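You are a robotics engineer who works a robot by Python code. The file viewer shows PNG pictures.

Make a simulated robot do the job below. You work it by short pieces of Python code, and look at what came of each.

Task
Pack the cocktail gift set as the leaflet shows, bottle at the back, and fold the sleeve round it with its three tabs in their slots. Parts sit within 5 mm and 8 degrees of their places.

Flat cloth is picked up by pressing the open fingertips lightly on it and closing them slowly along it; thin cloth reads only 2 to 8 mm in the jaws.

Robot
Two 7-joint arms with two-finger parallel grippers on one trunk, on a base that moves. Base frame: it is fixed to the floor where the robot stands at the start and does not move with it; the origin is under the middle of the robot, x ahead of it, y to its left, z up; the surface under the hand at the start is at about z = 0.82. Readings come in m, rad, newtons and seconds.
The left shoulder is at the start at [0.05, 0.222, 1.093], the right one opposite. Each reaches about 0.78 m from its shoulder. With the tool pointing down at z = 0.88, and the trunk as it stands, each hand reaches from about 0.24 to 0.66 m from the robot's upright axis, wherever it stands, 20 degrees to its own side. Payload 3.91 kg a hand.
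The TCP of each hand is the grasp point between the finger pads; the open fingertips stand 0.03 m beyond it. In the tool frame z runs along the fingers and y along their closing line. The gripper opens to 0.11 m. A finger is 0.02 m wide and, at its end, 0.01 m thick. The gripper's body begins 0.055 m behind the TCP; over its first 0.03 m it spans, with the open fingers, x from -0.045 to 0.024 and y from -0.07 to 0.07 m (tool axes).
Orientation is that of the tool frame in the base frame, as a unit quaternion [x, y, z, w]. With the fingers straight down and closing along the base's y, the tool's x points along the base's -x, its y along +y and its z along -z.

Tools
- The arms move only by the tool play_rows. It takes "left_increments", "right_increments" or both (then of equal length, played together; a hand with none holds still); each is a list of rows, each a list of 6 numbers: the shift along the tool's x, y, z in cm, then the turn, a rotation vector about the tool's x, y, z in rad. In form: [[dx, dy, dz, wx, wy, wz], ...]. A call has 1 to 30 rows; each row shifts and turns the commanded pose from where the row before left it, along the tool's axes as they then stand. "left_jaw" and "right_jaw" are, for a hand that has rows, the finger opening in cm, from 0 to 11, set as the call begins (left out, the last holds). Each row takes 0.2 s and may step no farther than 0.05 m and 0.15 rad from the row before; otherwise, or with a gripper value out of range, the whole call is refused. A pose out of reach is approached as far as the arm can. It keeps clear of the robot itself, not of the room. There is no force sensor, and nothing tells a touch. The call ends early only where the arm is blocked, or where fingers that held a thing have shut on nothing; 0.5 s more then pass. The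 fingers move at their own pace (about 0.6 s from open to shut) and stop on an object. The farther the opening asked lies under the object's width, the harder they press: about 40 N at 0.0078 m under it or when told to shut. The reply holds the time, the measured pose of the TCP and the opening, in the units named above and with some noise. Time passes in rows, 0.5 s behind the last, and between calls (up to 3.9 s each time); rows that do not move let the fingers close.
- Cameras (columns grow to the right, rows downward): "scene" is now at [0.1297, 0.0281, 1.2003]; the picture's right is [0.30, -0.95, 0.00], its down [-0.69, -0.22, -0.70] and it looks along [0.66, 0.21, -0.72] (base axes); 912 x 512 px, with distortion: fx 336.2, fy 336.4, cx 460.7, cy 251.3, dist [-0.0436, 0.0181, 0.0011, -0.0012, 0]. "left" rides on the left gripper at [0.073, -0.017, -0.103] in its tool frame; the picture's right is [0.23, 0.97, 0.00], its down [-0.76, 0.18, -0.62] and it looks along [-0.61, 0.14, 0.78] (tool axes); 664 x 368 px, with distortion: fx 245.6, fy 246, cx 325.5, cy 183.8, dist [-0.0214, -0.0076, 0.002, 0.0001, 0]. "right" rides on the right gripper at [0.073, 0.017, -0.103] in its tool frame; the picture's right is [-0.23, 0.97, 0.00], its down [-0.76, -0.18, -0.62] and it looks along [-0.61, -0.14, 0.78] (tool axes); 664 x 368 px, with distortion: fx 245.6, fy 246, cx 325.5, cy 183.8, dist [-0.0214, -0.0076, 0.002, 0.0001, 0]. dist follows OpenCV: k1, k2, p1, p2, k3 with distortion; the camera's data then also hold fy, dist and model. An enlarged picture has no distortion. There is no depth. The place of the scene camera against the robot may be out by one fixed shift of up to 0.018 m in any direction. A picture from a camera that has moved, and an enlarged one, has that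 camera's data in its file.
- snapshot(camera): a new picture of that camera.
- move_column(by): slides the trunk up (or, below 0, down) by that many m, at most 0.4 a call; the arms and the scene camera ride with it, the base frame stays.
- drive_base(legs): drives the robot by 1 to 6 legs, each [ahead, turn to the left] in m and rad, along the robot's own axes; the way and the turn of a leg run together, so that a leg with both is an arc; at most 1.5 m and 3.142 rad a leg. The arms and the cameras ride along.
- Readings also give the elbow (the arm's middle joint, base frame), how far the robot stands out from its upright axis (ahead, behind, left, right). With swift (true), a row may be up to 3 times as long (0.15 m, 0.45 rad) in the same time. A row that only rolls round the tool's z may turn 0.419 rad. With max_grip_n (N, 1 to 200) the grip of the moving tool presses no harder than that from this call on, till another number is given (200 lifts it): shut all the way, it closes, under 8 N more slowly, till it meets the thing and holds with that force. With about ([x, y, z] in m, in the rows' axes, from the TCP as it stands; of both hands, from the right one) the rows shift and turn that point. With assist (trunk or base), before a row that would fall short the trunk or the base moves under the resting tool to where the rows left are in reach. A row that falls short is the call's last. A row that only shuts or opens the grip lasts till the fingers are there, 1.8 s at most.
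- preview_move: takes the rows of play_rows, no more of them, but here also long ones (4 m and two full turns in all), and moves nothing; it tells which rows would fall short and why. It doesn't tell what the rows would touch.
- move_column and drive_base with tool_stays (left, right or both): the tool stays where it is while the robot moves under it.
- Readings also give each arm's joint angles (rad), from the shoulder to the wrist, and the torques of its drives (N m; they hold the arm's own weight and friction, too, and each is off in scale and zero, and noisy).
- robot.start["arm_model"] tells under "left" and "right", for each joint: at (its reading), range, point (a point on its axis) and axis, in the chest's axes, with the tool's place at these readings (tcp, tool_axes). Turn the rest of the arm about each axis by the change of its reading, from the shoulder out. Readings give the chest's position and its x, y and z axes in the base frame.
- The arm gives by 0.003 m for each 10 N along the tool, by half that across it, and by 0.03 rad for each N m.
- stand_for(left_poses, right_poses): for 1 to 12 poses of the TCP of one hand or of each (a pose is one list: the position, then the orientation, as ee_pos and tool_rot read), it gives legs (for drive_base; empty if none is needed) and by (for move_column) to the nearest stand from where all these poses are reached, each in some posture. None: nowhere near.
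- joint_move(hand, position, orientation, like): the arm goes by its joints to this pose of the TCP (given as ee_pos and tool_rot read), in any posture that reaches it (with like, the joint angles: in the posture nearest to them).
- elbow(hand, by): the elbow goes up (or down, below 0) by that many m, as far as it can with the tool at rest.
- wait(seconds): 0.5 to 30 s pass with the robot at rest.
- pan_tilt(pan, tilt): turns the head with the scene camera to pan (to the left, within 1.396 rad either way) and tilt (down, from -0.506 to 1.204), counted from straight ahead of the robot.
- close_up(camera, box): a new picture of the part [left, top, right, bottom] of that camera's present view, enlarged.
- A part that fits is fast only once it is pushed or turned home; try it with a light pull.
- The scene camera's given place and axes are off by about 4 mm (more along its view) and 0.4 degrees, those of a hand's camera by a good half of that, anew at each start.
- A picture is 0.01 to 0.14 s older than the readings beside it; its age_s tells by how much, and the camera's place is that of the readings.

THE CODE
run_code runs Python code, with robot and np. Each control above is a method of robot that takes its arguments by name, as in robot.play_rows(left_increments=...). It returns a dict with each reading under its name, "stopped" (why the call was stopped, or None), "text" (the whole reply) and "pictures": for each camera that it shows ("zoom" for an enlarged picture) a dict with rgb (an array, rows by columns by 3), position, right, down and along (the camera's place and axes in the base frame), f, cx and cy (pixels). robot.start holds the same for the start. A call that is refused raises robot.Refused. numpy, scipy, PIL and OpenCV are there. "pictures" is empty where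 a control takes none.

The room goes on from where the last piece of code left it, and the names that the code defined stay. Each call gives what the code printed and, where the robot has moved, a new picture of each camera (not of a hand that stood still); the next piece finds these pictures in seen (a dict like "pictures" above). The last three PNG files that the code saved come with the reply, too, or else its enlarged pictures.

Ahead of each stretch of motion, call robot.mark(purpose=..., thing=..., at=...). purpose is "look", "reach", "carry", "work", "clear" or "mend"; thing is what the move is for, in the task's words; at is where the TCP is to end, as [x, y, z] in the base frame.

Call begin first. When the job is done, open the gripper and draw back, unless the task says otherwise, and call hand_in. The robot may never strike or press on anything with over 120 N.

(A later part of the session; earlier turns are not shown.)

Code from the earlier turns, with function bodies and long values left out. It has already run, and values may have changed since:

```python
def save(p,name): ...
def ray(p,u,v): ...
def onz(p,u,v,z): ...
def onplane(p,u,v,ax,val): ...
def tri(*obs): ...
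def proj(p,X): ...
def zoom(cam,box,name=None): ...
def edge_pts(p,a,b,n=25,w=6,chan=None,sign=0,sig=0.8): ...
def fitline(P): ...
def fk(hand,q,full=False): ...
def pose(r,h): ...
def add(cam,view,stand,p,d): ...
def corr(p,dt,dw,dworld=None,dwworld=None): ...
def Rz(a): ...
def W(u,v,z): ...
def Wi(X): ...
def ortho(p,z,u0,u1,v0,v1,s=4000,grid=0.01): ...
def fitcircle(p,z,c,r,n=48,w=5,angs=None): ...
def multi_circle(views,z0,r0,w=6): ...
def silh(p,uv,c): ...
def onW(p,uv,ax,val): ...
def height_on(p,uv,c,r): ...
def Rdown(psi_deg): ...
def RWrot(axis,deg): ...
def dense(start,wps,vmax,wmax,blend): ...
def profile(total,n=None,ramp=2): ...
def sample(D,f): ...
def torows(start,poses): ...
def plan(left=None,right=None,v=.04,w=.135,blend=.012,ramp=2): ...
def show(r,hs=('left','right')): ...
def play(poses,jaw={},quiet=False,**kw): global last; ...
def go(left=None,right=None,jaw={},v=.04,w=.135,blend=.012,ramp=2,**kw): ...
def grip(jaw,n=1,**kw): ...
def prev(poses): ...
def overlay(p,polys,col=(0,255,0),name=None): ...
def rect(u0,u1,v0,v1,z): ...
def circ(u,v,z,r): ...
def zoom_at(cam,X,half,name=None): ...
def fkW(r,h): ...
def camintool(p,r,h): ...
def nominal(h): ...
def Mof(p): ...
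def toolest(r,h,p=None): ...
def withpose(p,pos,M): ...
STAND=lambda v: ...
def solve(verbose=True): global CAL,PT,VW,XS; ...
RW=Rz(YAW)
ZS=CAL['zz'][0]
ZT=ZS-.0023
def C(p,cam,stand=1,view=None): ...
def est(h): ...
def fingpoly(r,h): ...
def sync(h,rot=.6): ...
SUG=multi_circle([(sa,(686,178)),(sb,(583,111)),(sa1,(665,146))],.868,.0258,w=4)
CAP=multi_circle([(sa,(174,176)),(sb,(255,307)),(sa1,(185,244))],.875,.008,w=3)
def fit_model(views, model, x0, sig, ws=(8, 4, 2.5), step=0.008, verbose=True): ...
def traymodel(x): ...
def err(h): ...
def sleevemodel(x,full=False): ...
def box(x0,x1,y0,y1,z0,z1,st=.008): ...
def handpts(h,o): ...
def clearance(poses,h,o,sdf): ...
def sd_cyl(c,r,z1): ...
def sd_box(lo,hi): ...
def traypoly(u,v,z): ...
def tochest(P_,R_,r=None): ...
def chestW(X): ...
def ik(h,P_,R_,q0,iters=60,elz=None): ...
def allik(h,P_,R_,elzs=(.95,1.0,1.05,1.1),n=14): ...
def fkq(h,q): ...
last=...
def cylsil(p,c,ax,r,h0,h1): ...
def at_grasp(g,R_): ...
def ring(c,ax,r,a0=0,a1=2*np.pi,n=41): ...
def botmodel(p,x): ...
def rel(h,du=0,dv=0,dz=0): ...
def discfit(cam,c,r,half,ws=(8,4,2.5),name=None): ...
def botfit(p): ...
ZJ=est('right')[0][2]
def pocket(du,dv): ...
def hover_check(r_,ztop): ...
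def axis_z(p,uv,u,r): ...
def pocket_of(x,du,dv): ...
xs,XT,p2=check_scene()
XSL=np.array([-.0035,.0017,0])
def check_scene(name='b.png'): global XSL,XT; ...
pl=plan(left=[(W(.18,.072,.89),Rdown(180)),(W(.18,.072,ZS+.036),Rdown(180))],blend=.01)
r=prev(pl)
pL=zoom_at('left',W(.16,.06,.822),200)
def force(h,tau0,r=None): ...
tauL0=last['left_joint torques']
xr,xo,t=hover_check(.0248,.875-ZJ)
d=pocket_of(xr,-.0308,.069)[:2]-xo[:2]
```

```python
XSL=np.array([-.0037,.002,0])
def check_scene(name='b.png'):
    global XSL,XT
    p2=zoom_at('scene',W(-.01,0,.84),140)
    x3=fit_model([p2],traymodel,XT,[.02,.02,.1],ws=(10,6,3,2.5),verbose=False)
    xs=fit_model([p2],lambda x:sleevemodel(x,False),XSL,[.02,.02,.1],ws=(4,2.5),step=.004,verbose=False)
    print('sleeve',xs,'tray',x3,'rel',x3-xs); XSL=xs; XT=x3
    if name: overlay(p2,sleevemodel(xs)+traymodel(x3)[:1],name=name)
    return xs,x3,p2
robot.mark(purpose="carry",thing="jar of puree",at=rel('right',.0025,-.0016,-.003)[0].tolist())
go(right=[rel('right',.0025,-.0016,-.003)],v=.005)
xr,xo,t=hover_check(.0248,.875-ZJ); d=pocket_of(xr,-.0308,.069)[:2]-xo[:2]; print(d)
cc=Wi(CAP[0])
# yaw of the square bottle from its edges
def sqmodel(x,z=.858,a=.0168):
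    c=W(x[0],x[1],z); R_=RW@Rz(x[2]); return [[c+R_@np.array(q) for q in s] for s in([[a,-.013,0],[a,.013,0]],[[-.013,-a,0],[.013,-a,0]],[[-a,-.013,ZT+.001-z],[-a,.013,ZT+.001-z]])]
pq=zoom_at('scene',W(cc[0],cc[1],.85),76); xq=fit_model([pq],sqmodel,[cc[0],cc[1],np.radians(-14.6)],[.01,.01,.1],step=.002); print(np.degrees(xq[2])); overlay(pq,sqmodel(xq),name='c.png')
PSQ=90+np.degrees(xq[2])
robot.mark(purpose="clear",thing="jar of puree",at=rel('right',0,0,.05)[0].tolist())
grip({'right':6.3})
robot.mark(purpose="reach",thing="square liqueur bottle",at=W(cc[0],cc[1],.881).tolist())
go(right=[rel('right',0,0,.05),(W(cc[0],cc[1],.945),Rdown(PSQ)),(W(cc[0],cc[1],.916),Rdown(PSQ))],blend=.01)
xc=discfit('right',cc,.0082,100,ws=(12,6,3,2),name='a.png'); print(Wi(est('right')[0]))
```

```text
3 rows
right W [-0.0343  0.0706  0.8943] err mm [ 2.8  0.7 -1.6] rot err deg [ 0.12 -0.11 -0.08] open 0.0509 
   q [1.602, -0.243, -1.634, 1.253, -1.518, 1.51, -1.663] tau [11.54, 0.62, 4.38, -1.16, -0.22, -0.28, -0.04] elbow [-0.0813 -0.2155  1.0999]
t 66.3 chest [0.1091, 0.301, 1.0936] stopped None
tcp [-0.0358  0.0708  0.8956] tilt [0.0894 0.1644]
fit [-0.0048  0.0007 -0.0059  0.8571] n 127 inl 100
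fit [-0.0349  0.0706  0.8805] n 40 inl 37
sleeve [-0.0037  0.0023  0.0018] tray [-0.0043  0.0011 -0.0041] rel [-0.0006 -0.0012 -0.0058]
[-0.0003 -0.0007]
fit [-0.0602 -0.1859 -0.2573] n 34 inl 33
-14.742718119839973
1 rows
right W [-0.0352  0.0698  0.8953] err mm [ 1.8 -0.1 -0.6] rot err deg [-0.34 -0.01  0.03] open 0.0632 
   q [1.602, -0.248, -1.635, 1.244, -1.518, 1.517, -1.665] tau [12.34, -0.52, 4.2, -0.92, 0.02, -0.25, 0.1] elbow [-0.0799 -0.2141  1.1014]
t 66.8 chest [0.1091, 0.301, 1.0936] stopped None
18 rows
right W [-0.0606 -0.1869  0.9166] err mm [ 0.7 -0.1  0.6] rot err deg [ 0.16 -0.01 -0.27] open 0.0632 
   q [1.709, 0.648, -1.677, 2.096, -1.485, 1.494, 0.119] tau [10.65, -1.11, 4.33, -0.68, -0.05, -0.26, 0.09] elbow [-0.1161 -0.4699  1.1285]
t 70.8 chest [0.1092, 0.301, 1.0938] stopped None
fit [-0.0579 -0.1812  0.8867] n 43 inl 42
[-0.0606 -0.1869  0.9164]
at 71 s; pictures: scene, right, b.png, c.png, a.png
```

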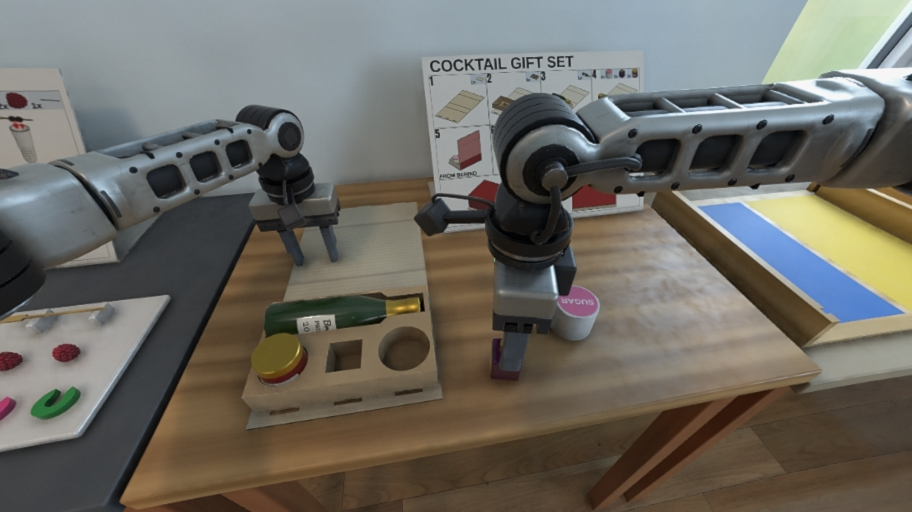

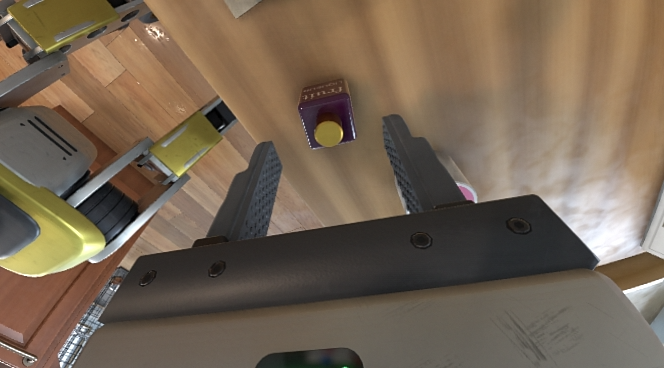

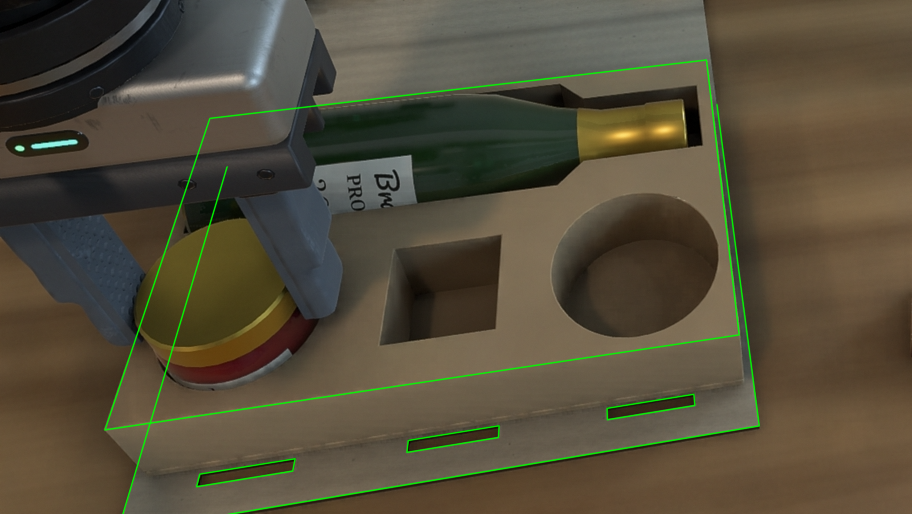

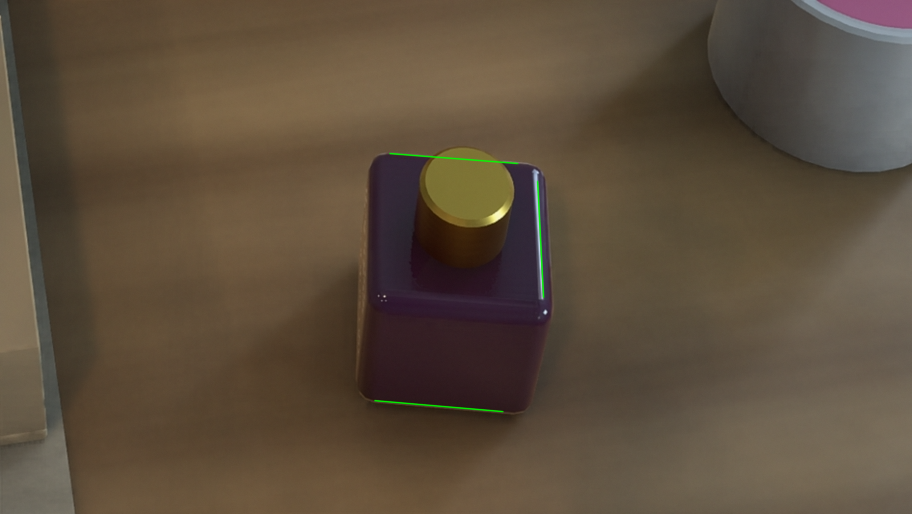

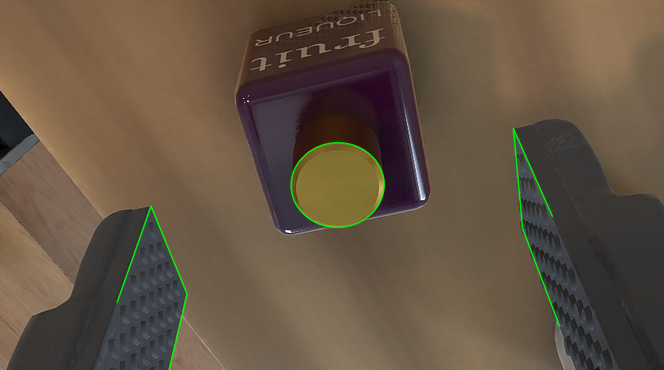

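```python
def discfit(cam,c,r,half,ws=(8,4,2.5),name=None,p=None):
    p=p or zoom_at(cam,W(*c),half); x=fit_model([p],lambda x:[circ(x[0],x[1],c[2],x[2])],[c[0],c[1],r],[.01,.01,.002],ws=ws,step=.004)
    if name: overlay(p,[circ(x[0],x[1],c[2],x[2])]+fingpoly(last,'right'),name=name)
    return x
def hover_check(r_,ztop):
    T,R_=est('right'); t=Wi(T); print('tcp',t,'tilt',np.degrees(R_[:,2]@RW)[:2],'psi',np.degrees(np.arctan2(*(R_[:,0]@RW)[1::-1])))
    check_scene()
    pR=zoom_at('right',T+R_[:,2]*.05,200)
    xr=fit_model([pR],traymodel,XT,[.02,.02,.1])
    xo=discfit('right',[t[0],t[1],t[2]+ztop],r_,0,p=pR)
    overlay(pR,traymodel(xr)+[circ(xo[0],xo[1],t[2]+ztop,xo[2])],name='a.png')
    return xr,xo,t
go(right=[(W(cc[0],cc[1],.8812),Rdown(PSQ))],v=.018,jaw={'right':5.5})
xc=discfit('right',[cc[0],cc[1],.8745],.009,100); T=Wi(est('right')[0]); print(T)
assert abs(err('right')[2])<.004 and np.linalg.norm(xc[:2]-T[:2])<.003
grip({'right':0},max_grip_n=20)
assert last['right_opening']>.03
ZQ=est('right')[0][2]; print(ZQ)
pq_=pocket(-.0308,0)
robot.mark(purpose="carry",thing="square liqueur bottle",at=W(pq_[0],pq_[1],ZQ+.007).tolist())
Rq=Rdown(180+np.degrees(XT[2]))
pl=plan(right=[rel('right',0,0,.07),(W(pq_[0]-.001,pq_[1]-.003,.955),Rq),(W(pq_[0]-.001,pq_[1]-.0005,.8812+.044),Rq)],blend=.012)
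r=prev(pl); assert r['text'].startswith('every')
play(pl)
xr,xo,t=hover_check(.009,.8745-ZQ); d=pocket_of(xr,-.0308,0)[:2]-xo[:2]; print(d)
```

```text
4 rows
right W [-0.0613 -0.1876  0.8805] err mm [ 0.  -0.8 -0.7] rot err deg [ 0.15 -0.18 -0.18] open 0.0556 
   q [1.639, 0.646, -1.728, 2.098, -1.583, 1.44, 0.127] tau [10.65, 0.35, 4.27, 0.06, -0.04, -0.33, 0.11] elbow [-0.1161 -0.4677  1.1084]
t 71.9 chest [0.1092, 0.301, 1.0938] stopped None
fit [-0.0611 -0.1862  0.0089] n 42 inl 42
[-0.0619 -0.1875  0.8807]
1 rows
right W [-0.0611 -0.1877  0.8804] err mm [ 0.2 -0.9 -0.8] rot err deg [-0.03 -0.32 -0.27] open 0.0356 
   q [1.639, 0.642, -1.73, 2.098, -1.587, 1.443, 0.131] tau [11.46, 0.28, 4.46, -0.15, -0.07, -0.2, 0.11] elbow [-0.118  -0.4695  1.106 ]
t 73.1 chest [0.1092, 0.301, 1.0938] stopped None
0.8805463993607242
every row is in reach
18 rows
right W [-0.0355  0.0017  0.9247] err mm [ 0.6  0.9 -0.5] rot err deg [ 0.25 -0.45 -0.31] open 0.0356 
   q [1.658, 0.0, -1.588, 1.538, -1.489, 1.553, -1.609] tau [11.92, 0.42, 5.34, -0.95, 0.02, -0.23, 0.14] elbow [-0.0708 -0.2839  1.1158]
t 77.2 chest [0.1089, 0.3006, 1.0909] stopped None
tcp [-0.0358  0.0014  0.9247] tilt [0.4331 0.2048] psi 179.45277124895762
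sleeve [-0.0037  0.0021  0.0006] tray [-0.0043  0.0011 -0.0037] rel [-0.0006 -0.001  -0.0043]
fit [-0.0053  0.0004 -0.0062] n 163 inl 134
fit [-0.0364  0.0014  0.009 ] n 39 inl 37
[ 0.0003 -0.0008]
at 77 s; pictures: scene, right, b.png, a.png
```

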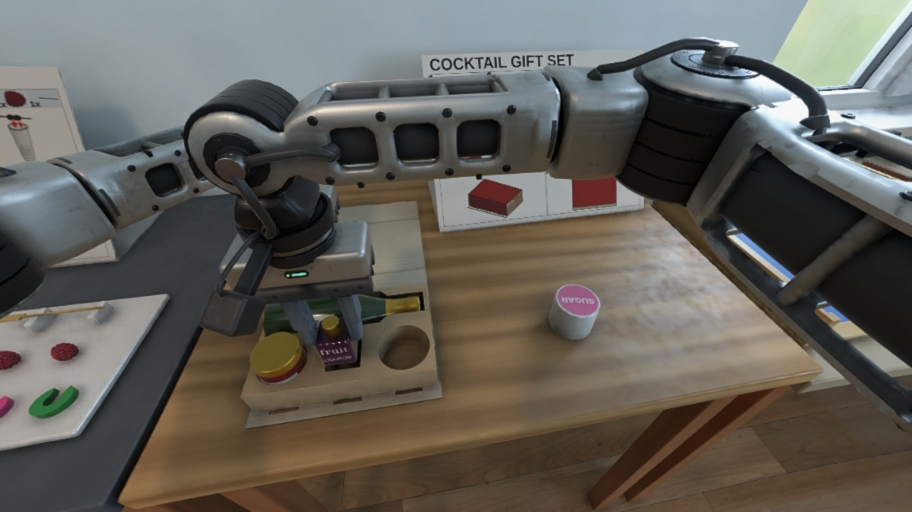

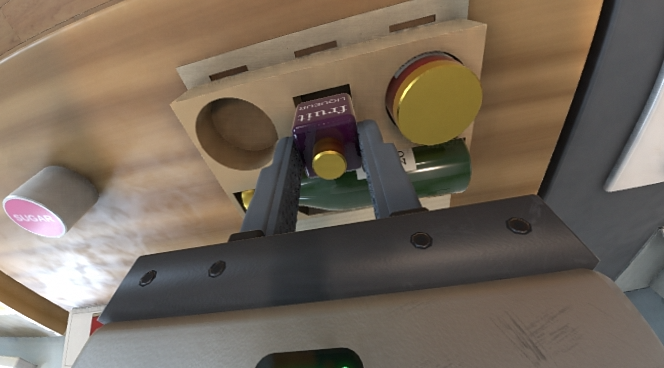

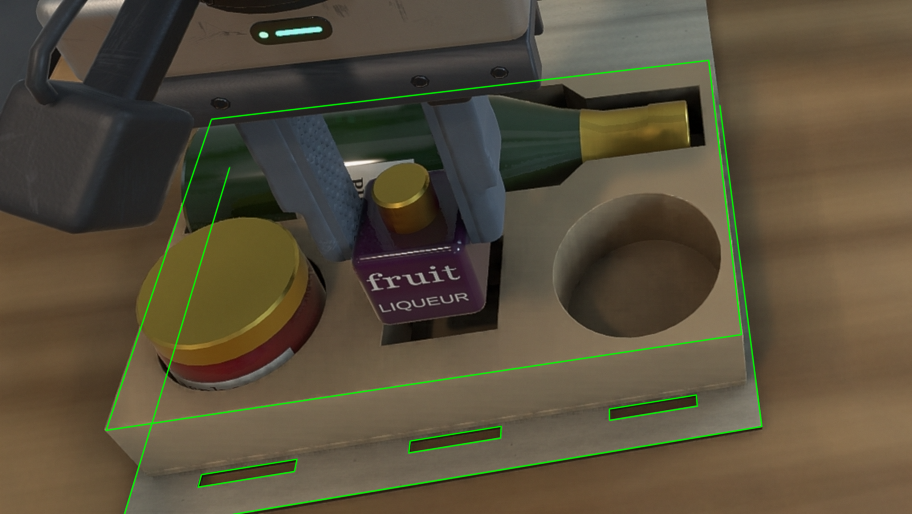

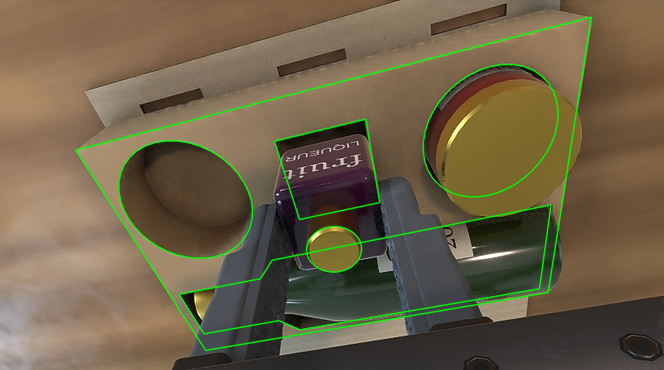

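```python
go(right=[rel('right',0,-.0006,-.012)],v=.008)
assert err('right')[2]<.002
go(right=[rel('right',0,0,-.0247)],v=.009)
xr,xo,t=hover_check(.009,.8745-ZQ); d=pocket_of(xr,-.0308,0)[:2]-xo[:2]; print(d)
assert t[2]<.891
robot.mark(purpose="clear",thing="square liqueur bottle",at=rel('right',0,0,.05)[0].tolist())
grip({'right':4.4})
sg=Wi(SUG[0])
go(right=[rel('right',0,0,.04)],v=.025)
robot.mark(purpose="reach",thing="sugar tin",at=W(sg[0],sg[1],.885).tolist())
pl=plan(right=[(W(-.033,-.05,.94),Rdown(180)),(W(sg[0],sg[1]+.01,.935),Rdown(175)),(W(sg[0],sg[1],.912),Rdown(175))],blend=.01)
r=prev(pl); assert r['text'].startswith('every')
play(pl,jaw={'right':8})
xc=discfit('right',sg,.0259,130,ws=(6,3,2),name='c.png'); print(Wi(est('right')[0]))
```

```text
4 rows
right W [-0.0334  0.0003  0.9125] err mm [ 2.7  0.2 -0.7] rot err deg [ 0.13 -0.45 -0.31] open 0.0356 
   q [1.639, 0.003, -1.606, 1.543, -1.508, 1.536, -1.607] tau [12.0, 0.83, 4.85, -0.92, 0.0, -0.26, 0.03] elbow [-0.0685 -0.2863  1.111 ]
t 78.3 chest [0.1089, 0.3006, 1.0909] stopped None
5 rows
right W [-0.0355 -0.0005  0.8881] err mm [ 0.6 -0.6 -0.4] rot err deg [ 0.13 -0.45 -0.31] open 0.0356 
   q [1.599, 0.003, -1.642, 1.545, -1.546, 1.497, -1.604] tau [11.97, -0.84, 4.24, -1.28, 0.18, -0.27, 0.07] elbow [-0.0672 -0.286   1.0965]
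t 79.6 chest [0.1089, 0.3006, 1.0909] stopped None
tcp [-0.036  -0.0004  0.8883] tilt [0.4109 0.1709] psi 179.38869075499542
sleeve [-0.0037  0.0021  0.0003] tray [-0.0043  0.001  -0.0039] rel [-0.0006 -0.0011 -0.0042]
fit [-0.0055  0.0003 -0.0058] n 130 inl 100
fit [-0.0368 -0.0003  0.0088] n 39 inl 36
[0.0006 0.0007]
1 rows
right W [-0.0355  0.0013  0.8888] err mm [0.6 1.1 0.3] rot err deg [ 0.02 -0.57 -0.31] open 0.044 
   q [1.6, 0.0, -1.644, 1.543, -1.546, 1.497, -1.604] tau [11.36, 1.08, 4.55, -0.57, -0.03, -0.1, 0.06] elbow [-0.0681 -0.2857  1.095 ]
t 80.2 chest [0.1088, 0.3007, 1.0909] stopped None
4 rows
right W [-0.0334  0.0015  0.9271] err mm [ 2.7  1.4 -1.4] rot err deg [ 0.02 -0.57 -0.31] open 0.0443 
   q [1.662, 0.003, -1.583, 1.539, -1.487, 1.56, -1.609] tau [12.38, -0.17, 4.84, -1.3, 0.11, -0.2, 0.01] elbow [-0.0682 -0.286   1.1201]
t 81.5 chest [0.1089, 0.3006, 1.0909] stopped None
every row is in reach
10 rows
right W [-0.0105 -0.295   0.9113] err mm [-0.   0.2 -0.7] rot err deg [ 0.11 -0.46 -0.03] open 0.0803 
   q [1.621, 0.934, -1.6, 1.974, -1.543, 1.566, -2.026] tau [10.67, 0.18, 4.7, -0.6, -0.06, -0.16, 0.04] elbow [-0.1788 -0.5318  1.1022]
t 83.9 chest [0.1089, 0.3006, 1.091] stopped None
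fit [-0.0109 -0.2962  0.026 ] n 43 inl 43
[-0.0101 -0.2955  0.911 ]
at 84 s; pictures: scene, right, b.png, a.png, c.png
```

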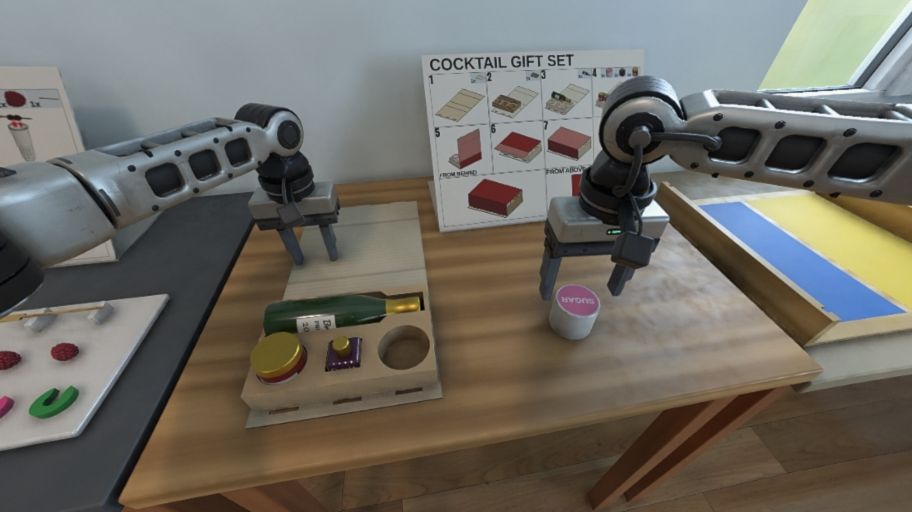

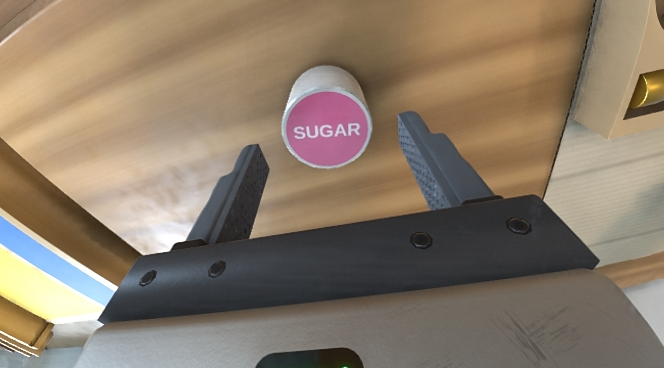

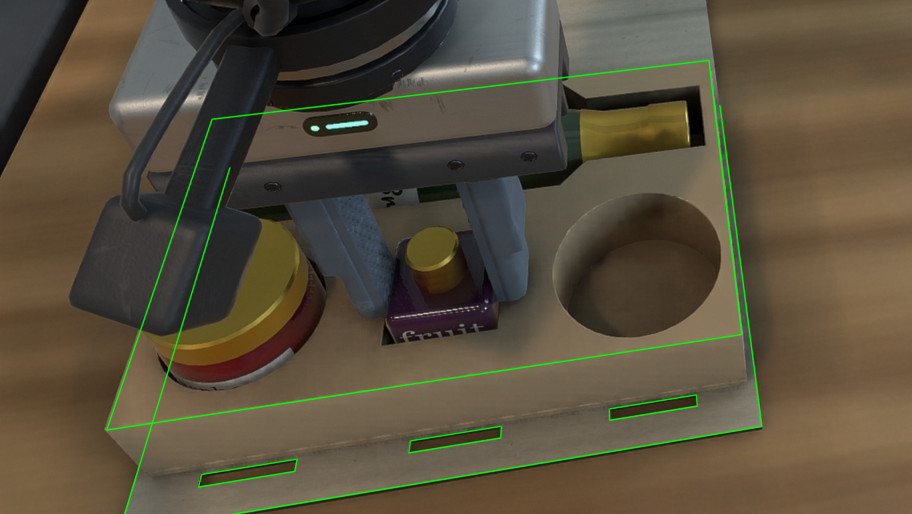

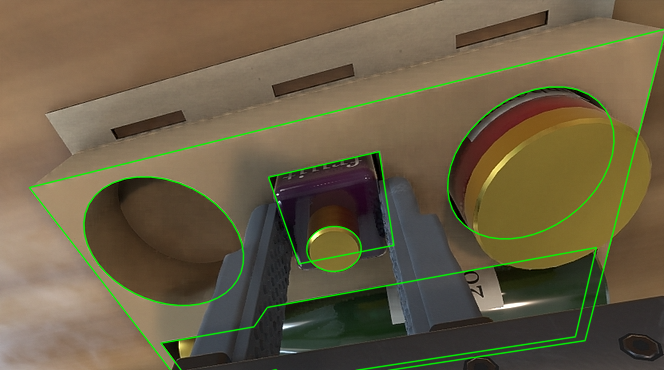

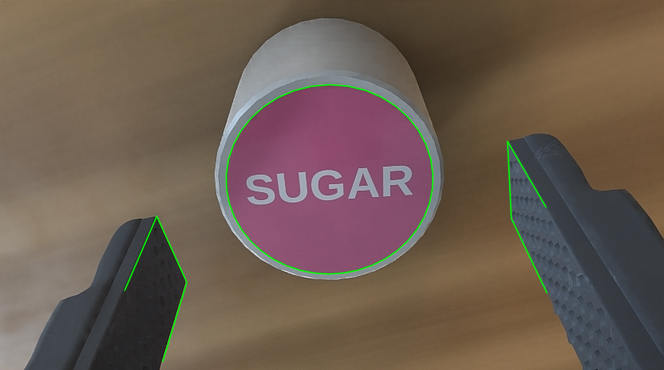

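```python
go(right=[(W(sg[0]-.0005,sg[1]-.0005,.8862),Rdown(175))],v=.018)
xc=discfit('right',sg,.0259,130,ws=(6,3,2)); T=Wi(est('right')[0]); print(T)
assert abs(err('right')[2])<.004 and np.linalg.norm(xc[:2]-T[:2])<.003
grip({'right':0},max_grip_n=20)
assert last['right_opening']>.05
ZU=est('right')[0][2]; print(ZU)
ps_=pocket(-.0308,-.069)
robot.mark(purpose="carry",thing="sugar tin",at=W(ps_[0],ps_[1],ZU+.007).tolist())
pl=plan(right=[rel('right',0,0,.065),(W(ps_[0]-.002,ps_[1]-.004,.955),Rdown(175)),(W(ps_[0]-.002,ps_[1]-.001,.8862+.044),Rdown(175))],blend=.012,v=.03)
play(pl)
xr,xo,t=hover_check(.026,.868-ZU); d=pocket_of(xr,-.0308,-.069)[:2]-xo[:2]; print(d)
```

```text
4 rows
right W [-0.0094 -0.2941  0.8866] err mm [1.5 1.6 0.4] rot err deg [ 0.11 -0.46 -0.03] open 0.0803 
   q [1.574, 0.934, -1.625, 1.974, -1.593, 1.52, -2.025] tau [10.01, -0.02, 4.61, -0.31, -0.08, -0.33, 0.0] elbow [-0.1737 -0.5321  1.0916]
t 85.1 chest [0.1089, 0.3006, 1.091] stopped None
fit [-0.0108 -0.2957  0.0259] n 43 inl 43
[-0.0102 -0.2954  0.8865]
1 rows
right W [-0.0085 -0.2941  0.8862] err mm [2.4 1.6 0. ] rot err deg [-0.35 -0.34 -0.03] open 0.0568 
   q [1.573, 0.929, -1.625, 1.972, -1.595, 1.525, -2.023] tau [11.01, -0.29, 4.67, -0.98, -0.09, -0.15, 0.09] elbow [-0.1741 -0.5308  1.0877]
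t 86.7 chest [0.1089, 0.3006, 1.091] stopped None
0.8863580049368455
13 rows
right W [-0.0345 -0.0697  0.9304] err mm [ 2.9 -0.8  0.2] rot err deg [ 0.11 -0.23 -0.03] open 0.0568 
   q [1.66, 0.236, -1.58, 1.754, -1.487, 1.567, -1.548] tau [11.75, 0.0, 4.99, -1.36, -0.06, -0.3, -0.01] elbow [-0.0741 -0.3554  1.1192]
t 89.7 chest [0.1097, 0.3002, 1.0923] stopped None
tcp [-0.0348 -0.0697  0.9298] tilt [0.2926 0.0315] psi 174.92017457584518
sleeve [-0.0037  0.0023  0.0017] tray [-0.0043  0.0012 -0.0029] rel [-0.0006 -0.0011 -0.0046]
fit [-0.0046  0.0003 -0.0058] n 121 inl 100
fit [-0.0344 -0.0698  0.0272] n 41 inl 25
[-0.0014  0.0013]
at 90 s; pictures: scene, right, b.png, a.png
```

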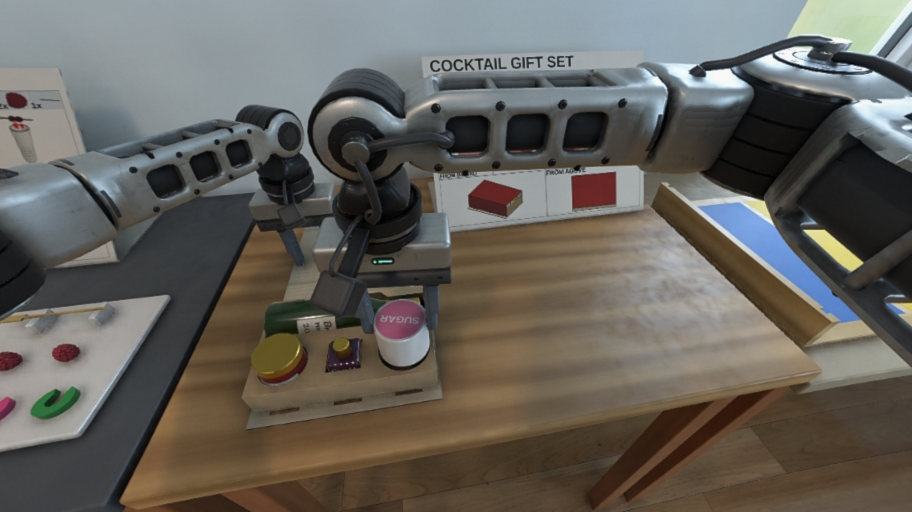

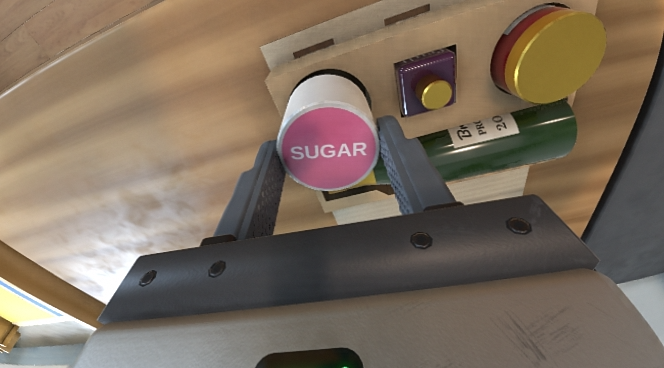

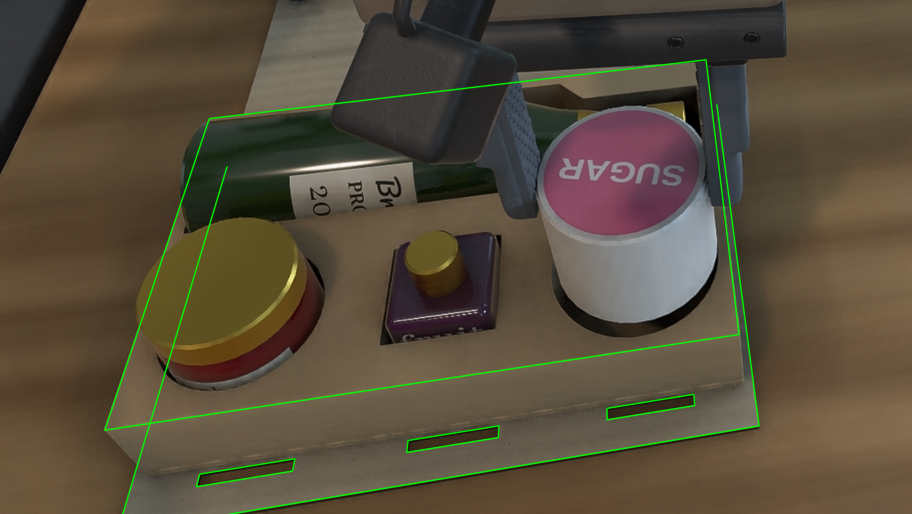

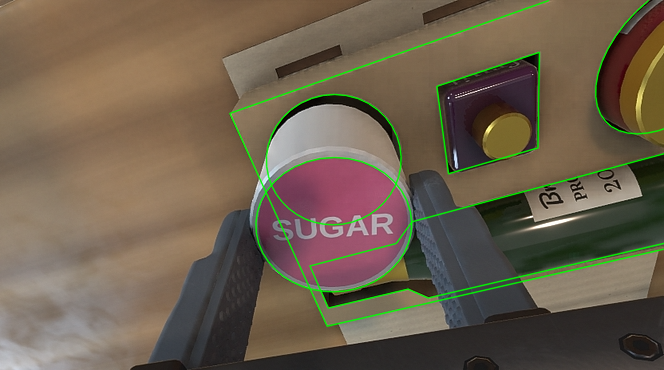

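```python
go(right=[rel('right',-.0003,.0013,-.003),rel('right',-.0003,.0013,-.012)],v=.005,blend=.001)
assert err('right')[2]<.0025
go(right=[rel('right',0,0,-.025)],v=.009)
xr,xo,t=hover_check(.026,.868-ZU); d=pocket_of(xr,-.0308,-.069)[:2]-xo[:2]; print(d)
assert t[2]<.895
robot.mark(purpose="clear",thing="sugar tin",at=rel('right',0,0,.05)[0].tolist())
grip({'right':6.4})
check_scene();
```

```text
5 rows
right W [-0.0366 -0.0675  0.9183] err mm [1.1 0.1 0.1] rot err deg [-0.23 -0.57 -0.14] open 0.0568 
   q [1.642, 0.227, -1.597, 1.758, -1.513, 1.55, -1.538] tau [11.86, -0.89, 4.81, -0.46, 0.34, -0.46, 0.05] elbow [-0.0733 -0.3556  1.1118]
t 91.2 chest [0.1098, 0.3001, 1.0923] stopped None
5 rows
right W [-0.037  -0.0668  0.8931] err mm [ 0.7  0.8 -0.1] rot err deg [-0.12 -0.46 -0.14] open 0.0568 
   q [1.609, 0.229, -1.649, 1.761, -1.553, 1.496, -1.536] tau [11.35, -0.82, 5.05, -0.61, 0.5, -0.31, -0.01] elbow [-0.0687 -0.3531  1.107 ]
t 92.5 chest [0.1115, 0.2998, 1.094] stopped None
tcp [-0.0364 -0.068   0.8927] tilt [ 0.4099 -0.0708] psi 174.8722201257785
sleeve [-0.0041  0.0023  0.0013] tray [-0.0047  0.0009 -0.0014] rel [-0.0006 -0.0014 -0.0027]
fit [-0.0048  0.0001 -0.006 ] n 87 inl 67
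fit [-0.0361 -0.0681  0.0271] n 40 inl 29
[ 0.0001 -0.0007]
1 rows
right W [-0.0373 -0.0674  0.8926] err mm [ 0.4  0.2 -0.6] rot err deg [0.11 0.11 0.1 ] open 0.0638 
   q [1.607, 0.227, -1.646, 1.756, -1.546, 1.497, -1.539] tau [11.71, 0.11, 4.77, -0.73, 0.02, -0.23, -0.03] elbow [-0.0699 -0.3534  1.1027]
t 93.1 chest [0.1113, 0.2999, 1.094] stopped None
sleeve [-0.004   0.0023  0.0015] tray [-0.0045  0.0008 -0.0008] rel [-0.0005 -0.0014 -0.0023]
at 93 s; pictures: scene, right, a.png, b.png
```

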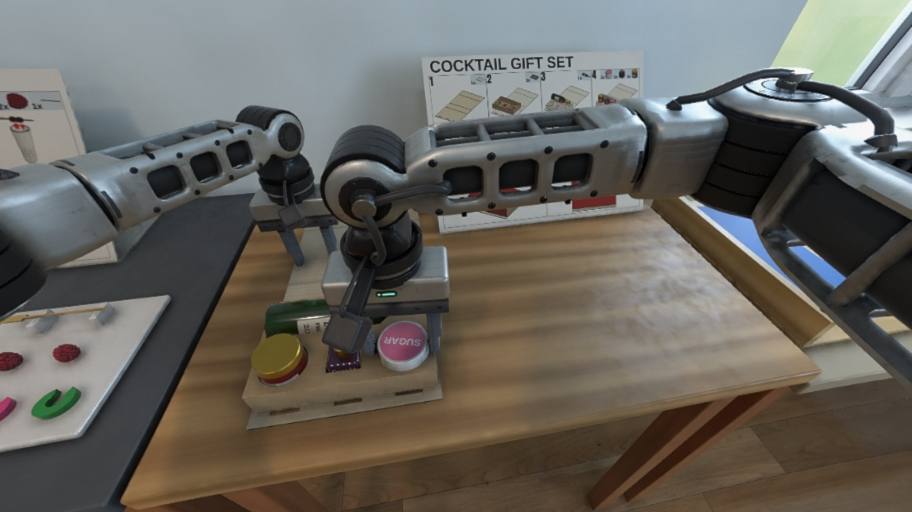

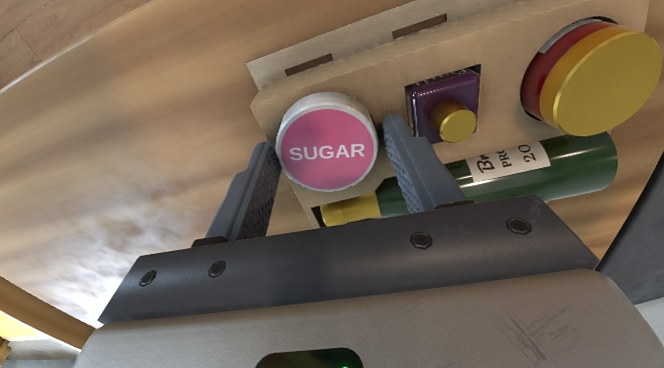

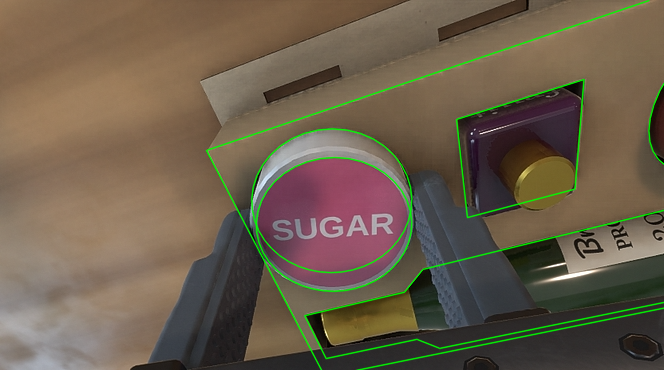

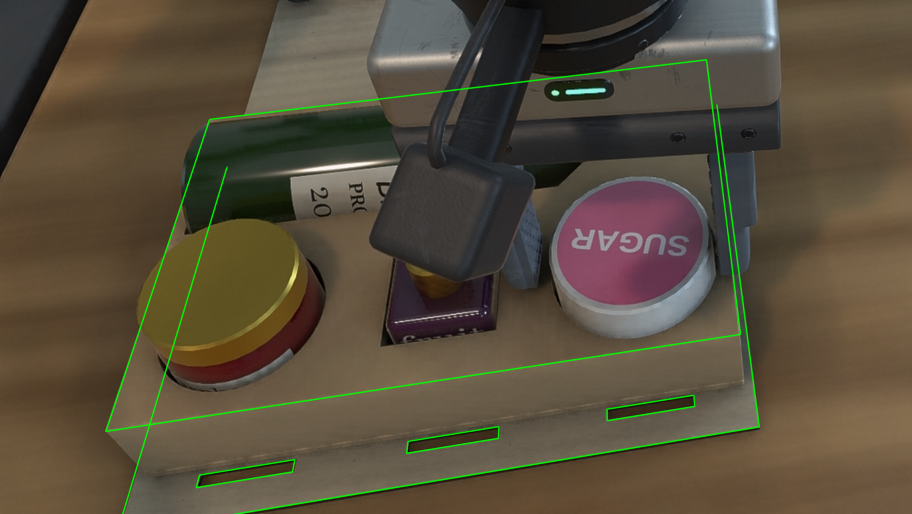

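```python
def SW(u,v,z): return W(XSL[0],XSL[1],0)+RW@Rz(XSL[2])@np.array([u,v,z],float)
def SWi(X): return (np.array(X)-W(XSL[0],XSL[1],0))@(RW@Rz(XSL[2]))
OJ=.046; RP=.112; ZH=ZS-.0012
def pinch(h,th,gap=0,dz=0,lag=None,tilt=None):
    s=1 if h=='left' else -1
    if lag is None: lag=min(th,14)
    if tilt is None: tilt=4+min(th,14)/14*3.5
    R_=RWrot([0,1,0],-(th-lag))@RWrot([1,0,0],-s*tilt)@Rdown(180)
    t=np.radians(th); c=SW(.07+RP*np.cos(t),s*(.108+gap),ZH+RP*np.sin(t)+dz)
    return (c-R_@np.array([0,s*OJ/2,.03]),R_)
seq={h:[pinch(h,0,.008,.07 if h=='right' else .012),pinch(h,0,.006,.012),pinch(h,0,-.003)]+[pinch(h,t,-.003) for t in(7,14,25,35,45,55,65,75,85,90)] for h in('left','right')}
seq['right']=[rel('right',0,0,.04)]+seq['right']; seq['left']=[rel('left',0,0,.015)]+seq['left']
prev(seq)
for h in seq:
    q=last[h+'_joint angles']
    for P_,R_ in seq[h]:
        q,e,m,el=ik(h,P_,R_,q); print(h,q.round(2),round(e,4),round(m,2),el.round(2))
def sd_set(X):
    X=X-np.r_[XT[:2],0]
    return np.minimum.reduce([sd_box([-.0665,-.104,.8],[.0665,.104,.858])(X),sd_cyl([-.031,.069],.0255,.8815)(X),sd_cyl([-.031,-.069],.029,.875)(X),sd_cyl([-.031,0],.02,.8815)(X),np.maximum(np.hypot(X[:,0]-.0355,X[:,2]-.852)-.0255,np.abs(X[:,1])-.099),X[:,2]-ZT])
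def sd_leaf(X): return np.maximum.reduce([(.222+(X[:,2]-.82)*.6-X[:,0])*.857,X[:,1]+.138,X[:,2]-1.09])
for h in seq: print(clearance(seq[h],h,OJ,sd_set))
print(clearance(seq['right'],'right',OJ,sd_leaf))
```

```text
every row is in reach
left [ 1.48  0.32 -1.55  0.89  1.51 -1.51  0.58] 0.0 0.5 [-0.07  0.21  1.07]
left [ 1.47  0.42 -1.52  0.94  1.55 -1.49  0.53] 0.0 0.51 [-0.08  0.24  1.07]
left [ 1.47  0.41 -1.52  0.94  1.55 -1.49  0.54] 0.0 0.51 [-0.08  0.24  1.07]
left [ 1.45  0.39 -1.52  0.93  1.54 -1.47  0.54] 0.0 0.54 [-0.08  0.23  1.06]
left [ 1.47  0.41 -1.5   0.95  1.57 -1.49  0.54] 0.0 0.52 [-0.08  0.24  1.07]
left [ 1.48  0.44 -1.48  0.98  1.59 -1.5   0.54] 0.0 0.51 [-0.08  0.25  1.07]
left [ 1.5   0.6  -1.49  1.33  1.48 -1.37  0.72] 0.0 0.64 [-0.1   0.29  1.08]
left [ 1.52  0.72 -1.51  1.59  1.34 -1.27  0.88] 0.0 0.74 [-0.12  0.32  1.08]
left [ 1.52  0.83 -1.53  1.82  1.15 -1.19  1.04] 0.0 0.7 [-0.14  0.34  1.09]
left [ 1.51  0.91 -1.55  2.02  0.91 -1.15  1.2 ] 0.0 0.5 [-0.16  0.36  1.08]
left [ 1.46  0.98 -1.57  2.19  0.63 -1.15  1.36] 0.0 0.32 [-0.18  0.38  1.07]
left [ 1.38  1.04 -1.6   2.33  0.31 -1.18  1.51] 0.0 0.19 [-0.19  0.39  1.06]
left [ 1.27  1.06 -1.65  2.42 -0.05 -1.23  1.63] 0.0 0.1 [-0.2   0.39  1.04]
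left [ 1.21  1.07 -1.69  2.44 -0.24 -1.27  1.68] 0.0 0.07 [-0.21  0.39  1.04]
right [ 1.67  0.23 -1.59  1.76 -1.47  1.56 -1.54] 0.0 0.45 [-0.07 -0.35  1.12]
right [ 1.6  -0.12 -1.58  0.48 -1.49  1.56 -2.55] 0.0 0.28 [-0.07 -0.25  1.1 ]
right [ 1.5  -0.14 -1.61  0.44 -1.52  1.46 -2.57] 0.0 0.26 [-0.07 -0.24  1.07]
right [ 1.48 -0.21 -1.61  0.33 -1.52  1.45 -2.61] 0.0 0.19 [-0.08 -0.22  1.07]
right [ 1.5  -0.15 -1.59  0.45 -1.5   1.45 -2.57] 0.0 0.26 [-0.07 -0.24  1.07]
right [ 1.52 -0.09 -1.57  0.55 -1.49  1.46 -2.53] 0.0 0.31 [-0.07 -0.26  1.08]
right [ 1.58  0.12 -1.62  1.04 -1.61  1.31 -2.24] 0.0 0.52 [-0.07 -0.32  1.1 ]
right [ 1.63  0.23 -1.68  1.34 -1.76  1.22 -2.02] 0.0 0.63 [-0.07 -0.35  1.11]
right [ 1.69  0.29 -1.74  1.57 -1.96  1.17 -1.79] 0.0 0.7 [-0.08 -0.37  1.12]
right [ 1.72  0.33 -1.79  1.77 -2.19  1.18 -1.56] 0.0 0.67 [-0.08 -0.38  1.13]
right [ 1.73  0.34 -1.85  1.94 -2.44  1.27 -1.36] 0.0 0.42 [-0.08 -0.39  1.14]
right [ 1.72  0.32 -1.92  2.06 -2.68  1.41 -1.21] 0.0 0.18 [-0.08 -0.38  1.13]
right [ 1.77  0.23 -2.08  2.14 -2.86  1.56 -1.01] 0.0001 0.0 [-0.08 -0.36  1.14]
right [ 1.88  0.09 -2.25  2.16 -2.86  1.62 -0.79] 0.0 0.0 [-0.08 -0.32  1.17]
[[11. 12. 12.  0. 14. 27. 45. 61. 74. 77. 71. 61. 53. 48.]
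 [74. 73. 73. 65. 72. 83. 79. 71. 59. 43. 25.  6.  4.  2.]]
[[ 22.  70.  12.   0.  14.  27.  45.  61.  74.  77.  71.  63.  55.  51.]
 [107. 125.  74.  65.  76.  89.  82.  74.  62.  47.  31.  10.   4.   1.]]
[[254.  65.  35.  29.  37.  46.  63.  81. 101. 122. 143. 163. 180. 187.]
 [265.  76.  46.  40.  48.  56.  91. 125. 159. 192. 220. 242. 254. 259.]]
at 93 s; pictures: scene
```

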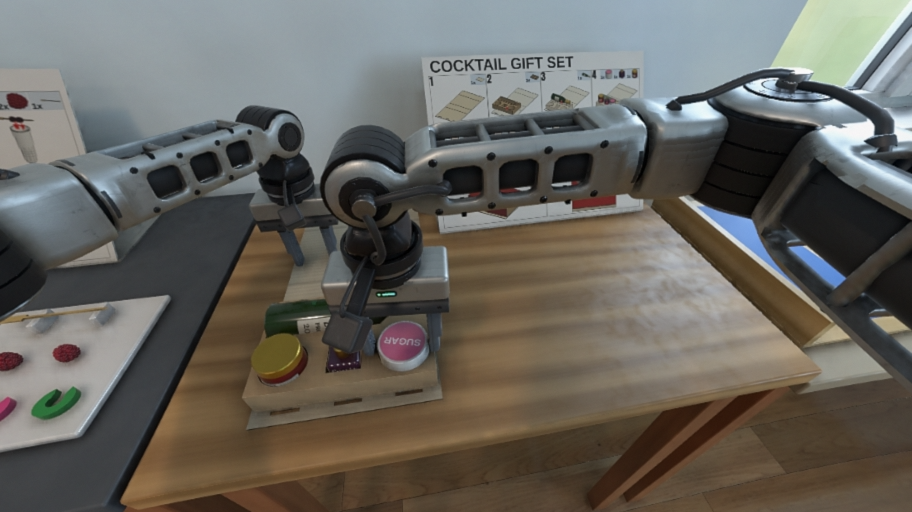

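```python
RP=.098
def pinch(h,th,gap=0,dz=0,lag=None,tilt=None):
    s=1 if h=='left' else -1
    if lag is None: lag=26*np.tanh(th/26)
    if tilt is None: tilt=4+lag/26*7
    R_=RWrot([0,1,0],-(th-lag))@RWrot([1,0,0],-s*tilt)@Rdown(180)
    t=np.radians(th); c=SW(.07+RP*np.cos(t),s*(.108+gap),ZH+RP*np.sin(t)+dz)
    return (c-R_@np.array([0,s*OJ/2,.03]),R_)
robot.mark(purpose="reach",thing="sleeve's side edges",at=pinch('right',0)[0].tolist())
pl=plan(left=[rel('left',0,0,.018),pinch('left',0,.007,.010)],right=[rel('right',0,0,.05),pinch('right',0,.009,.075),pinch('right',0,.007,.010)],blend=.008,v=.03)
r=prev(pl); assert r['text'].startswith('every')
print(clearance(pl['right'],'right',.064,sd_set))
# the right jaw narrows only once it is above the tin
play({h:p[:4] for h,p in pl.items()},quiet=True)
play({h:p[4:] for h,p in pl.items()},jaw={'right':4.55})
def edge_meas(h,name=None):
    s=1 if h=='left' else -1; T,R_=est(h); c=SWi(T+R_@np.array([0,s*last[h+'_opening']/2,.03]))
    p=zoom_at(h,SW(.14,s*.108,ZS),130)
    m=lambda x:[[SW(.095,x[0]-.04*x[1],ZS),SW(.15,x[0]+.015*x[1],ZS)]]
    x=fit_model([p],m,[s*.108,0],[.01,.1],ws=(12,6,3),step=.002,verbose=False)
    print(h,'pad tip',c,'edge v',x)
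    if name: overlay(p,m(x)+fingpoly(last,h),name=name)
    return c,x
edge_meas('left','a.png');edge_meas('right','b.png'); check_scene('c.png');
```

```text
every row is in reach
[[  3.  10.  31.  29.  29.  29.  40.  60.  77.  66.  38.  19.  10.]
 [ 76.  95. 115. 113. 110. 109. 107. 108. 117. 121.  96.  80.  71.]]
9 rows
left W [0.1647 0.0968 0.8607] err mm [ 0.9  0.1 -1.6] rot err deg [ 0.22 -0.16 -0.08] open 0.045 
   q [1.463, 0.459, -1.511, 1.04, 1.534, -1.494, 0.588] tau [11.88, -0.13, 5.22, 0.05, 0.04, 0.0, -0.01] elbow [-0.0863  0.2529  1.0678]
right W [ 0.1635 -0.0921  0.8609] err mm [-0.7 -0.5 -1.4] rot err deg [-0.09 -0.18 -0.21] open 0.0454 
   q [1.503, -0.044, -1.604, 0.658, -1.538, 1.452, -2.452] tau [14.9, -0.16, 2.23, -0.38, 0.09, -0.27, 0.09] elbow [-0.0712 -0.2737  1.0735]
t 97.3 chest [0.1114, 0.3, 1.0939] stopped None
left pad tip [0.1699 0.1142 0.8307] edge v [ 0.1066 -0.0033]
right pad tip [ 0.168  -0.1156  0.83  ] edge v [-0.1095 -0.0001]
sleeve [-0.0045  0.0021  0.0014] tray [-0.0052  0.0007 -0.0037] rel [-0.0007 -0.0014 -0.0051]
at 97 s; pictures: scene, right, left, a.png, b.png, c.png
```

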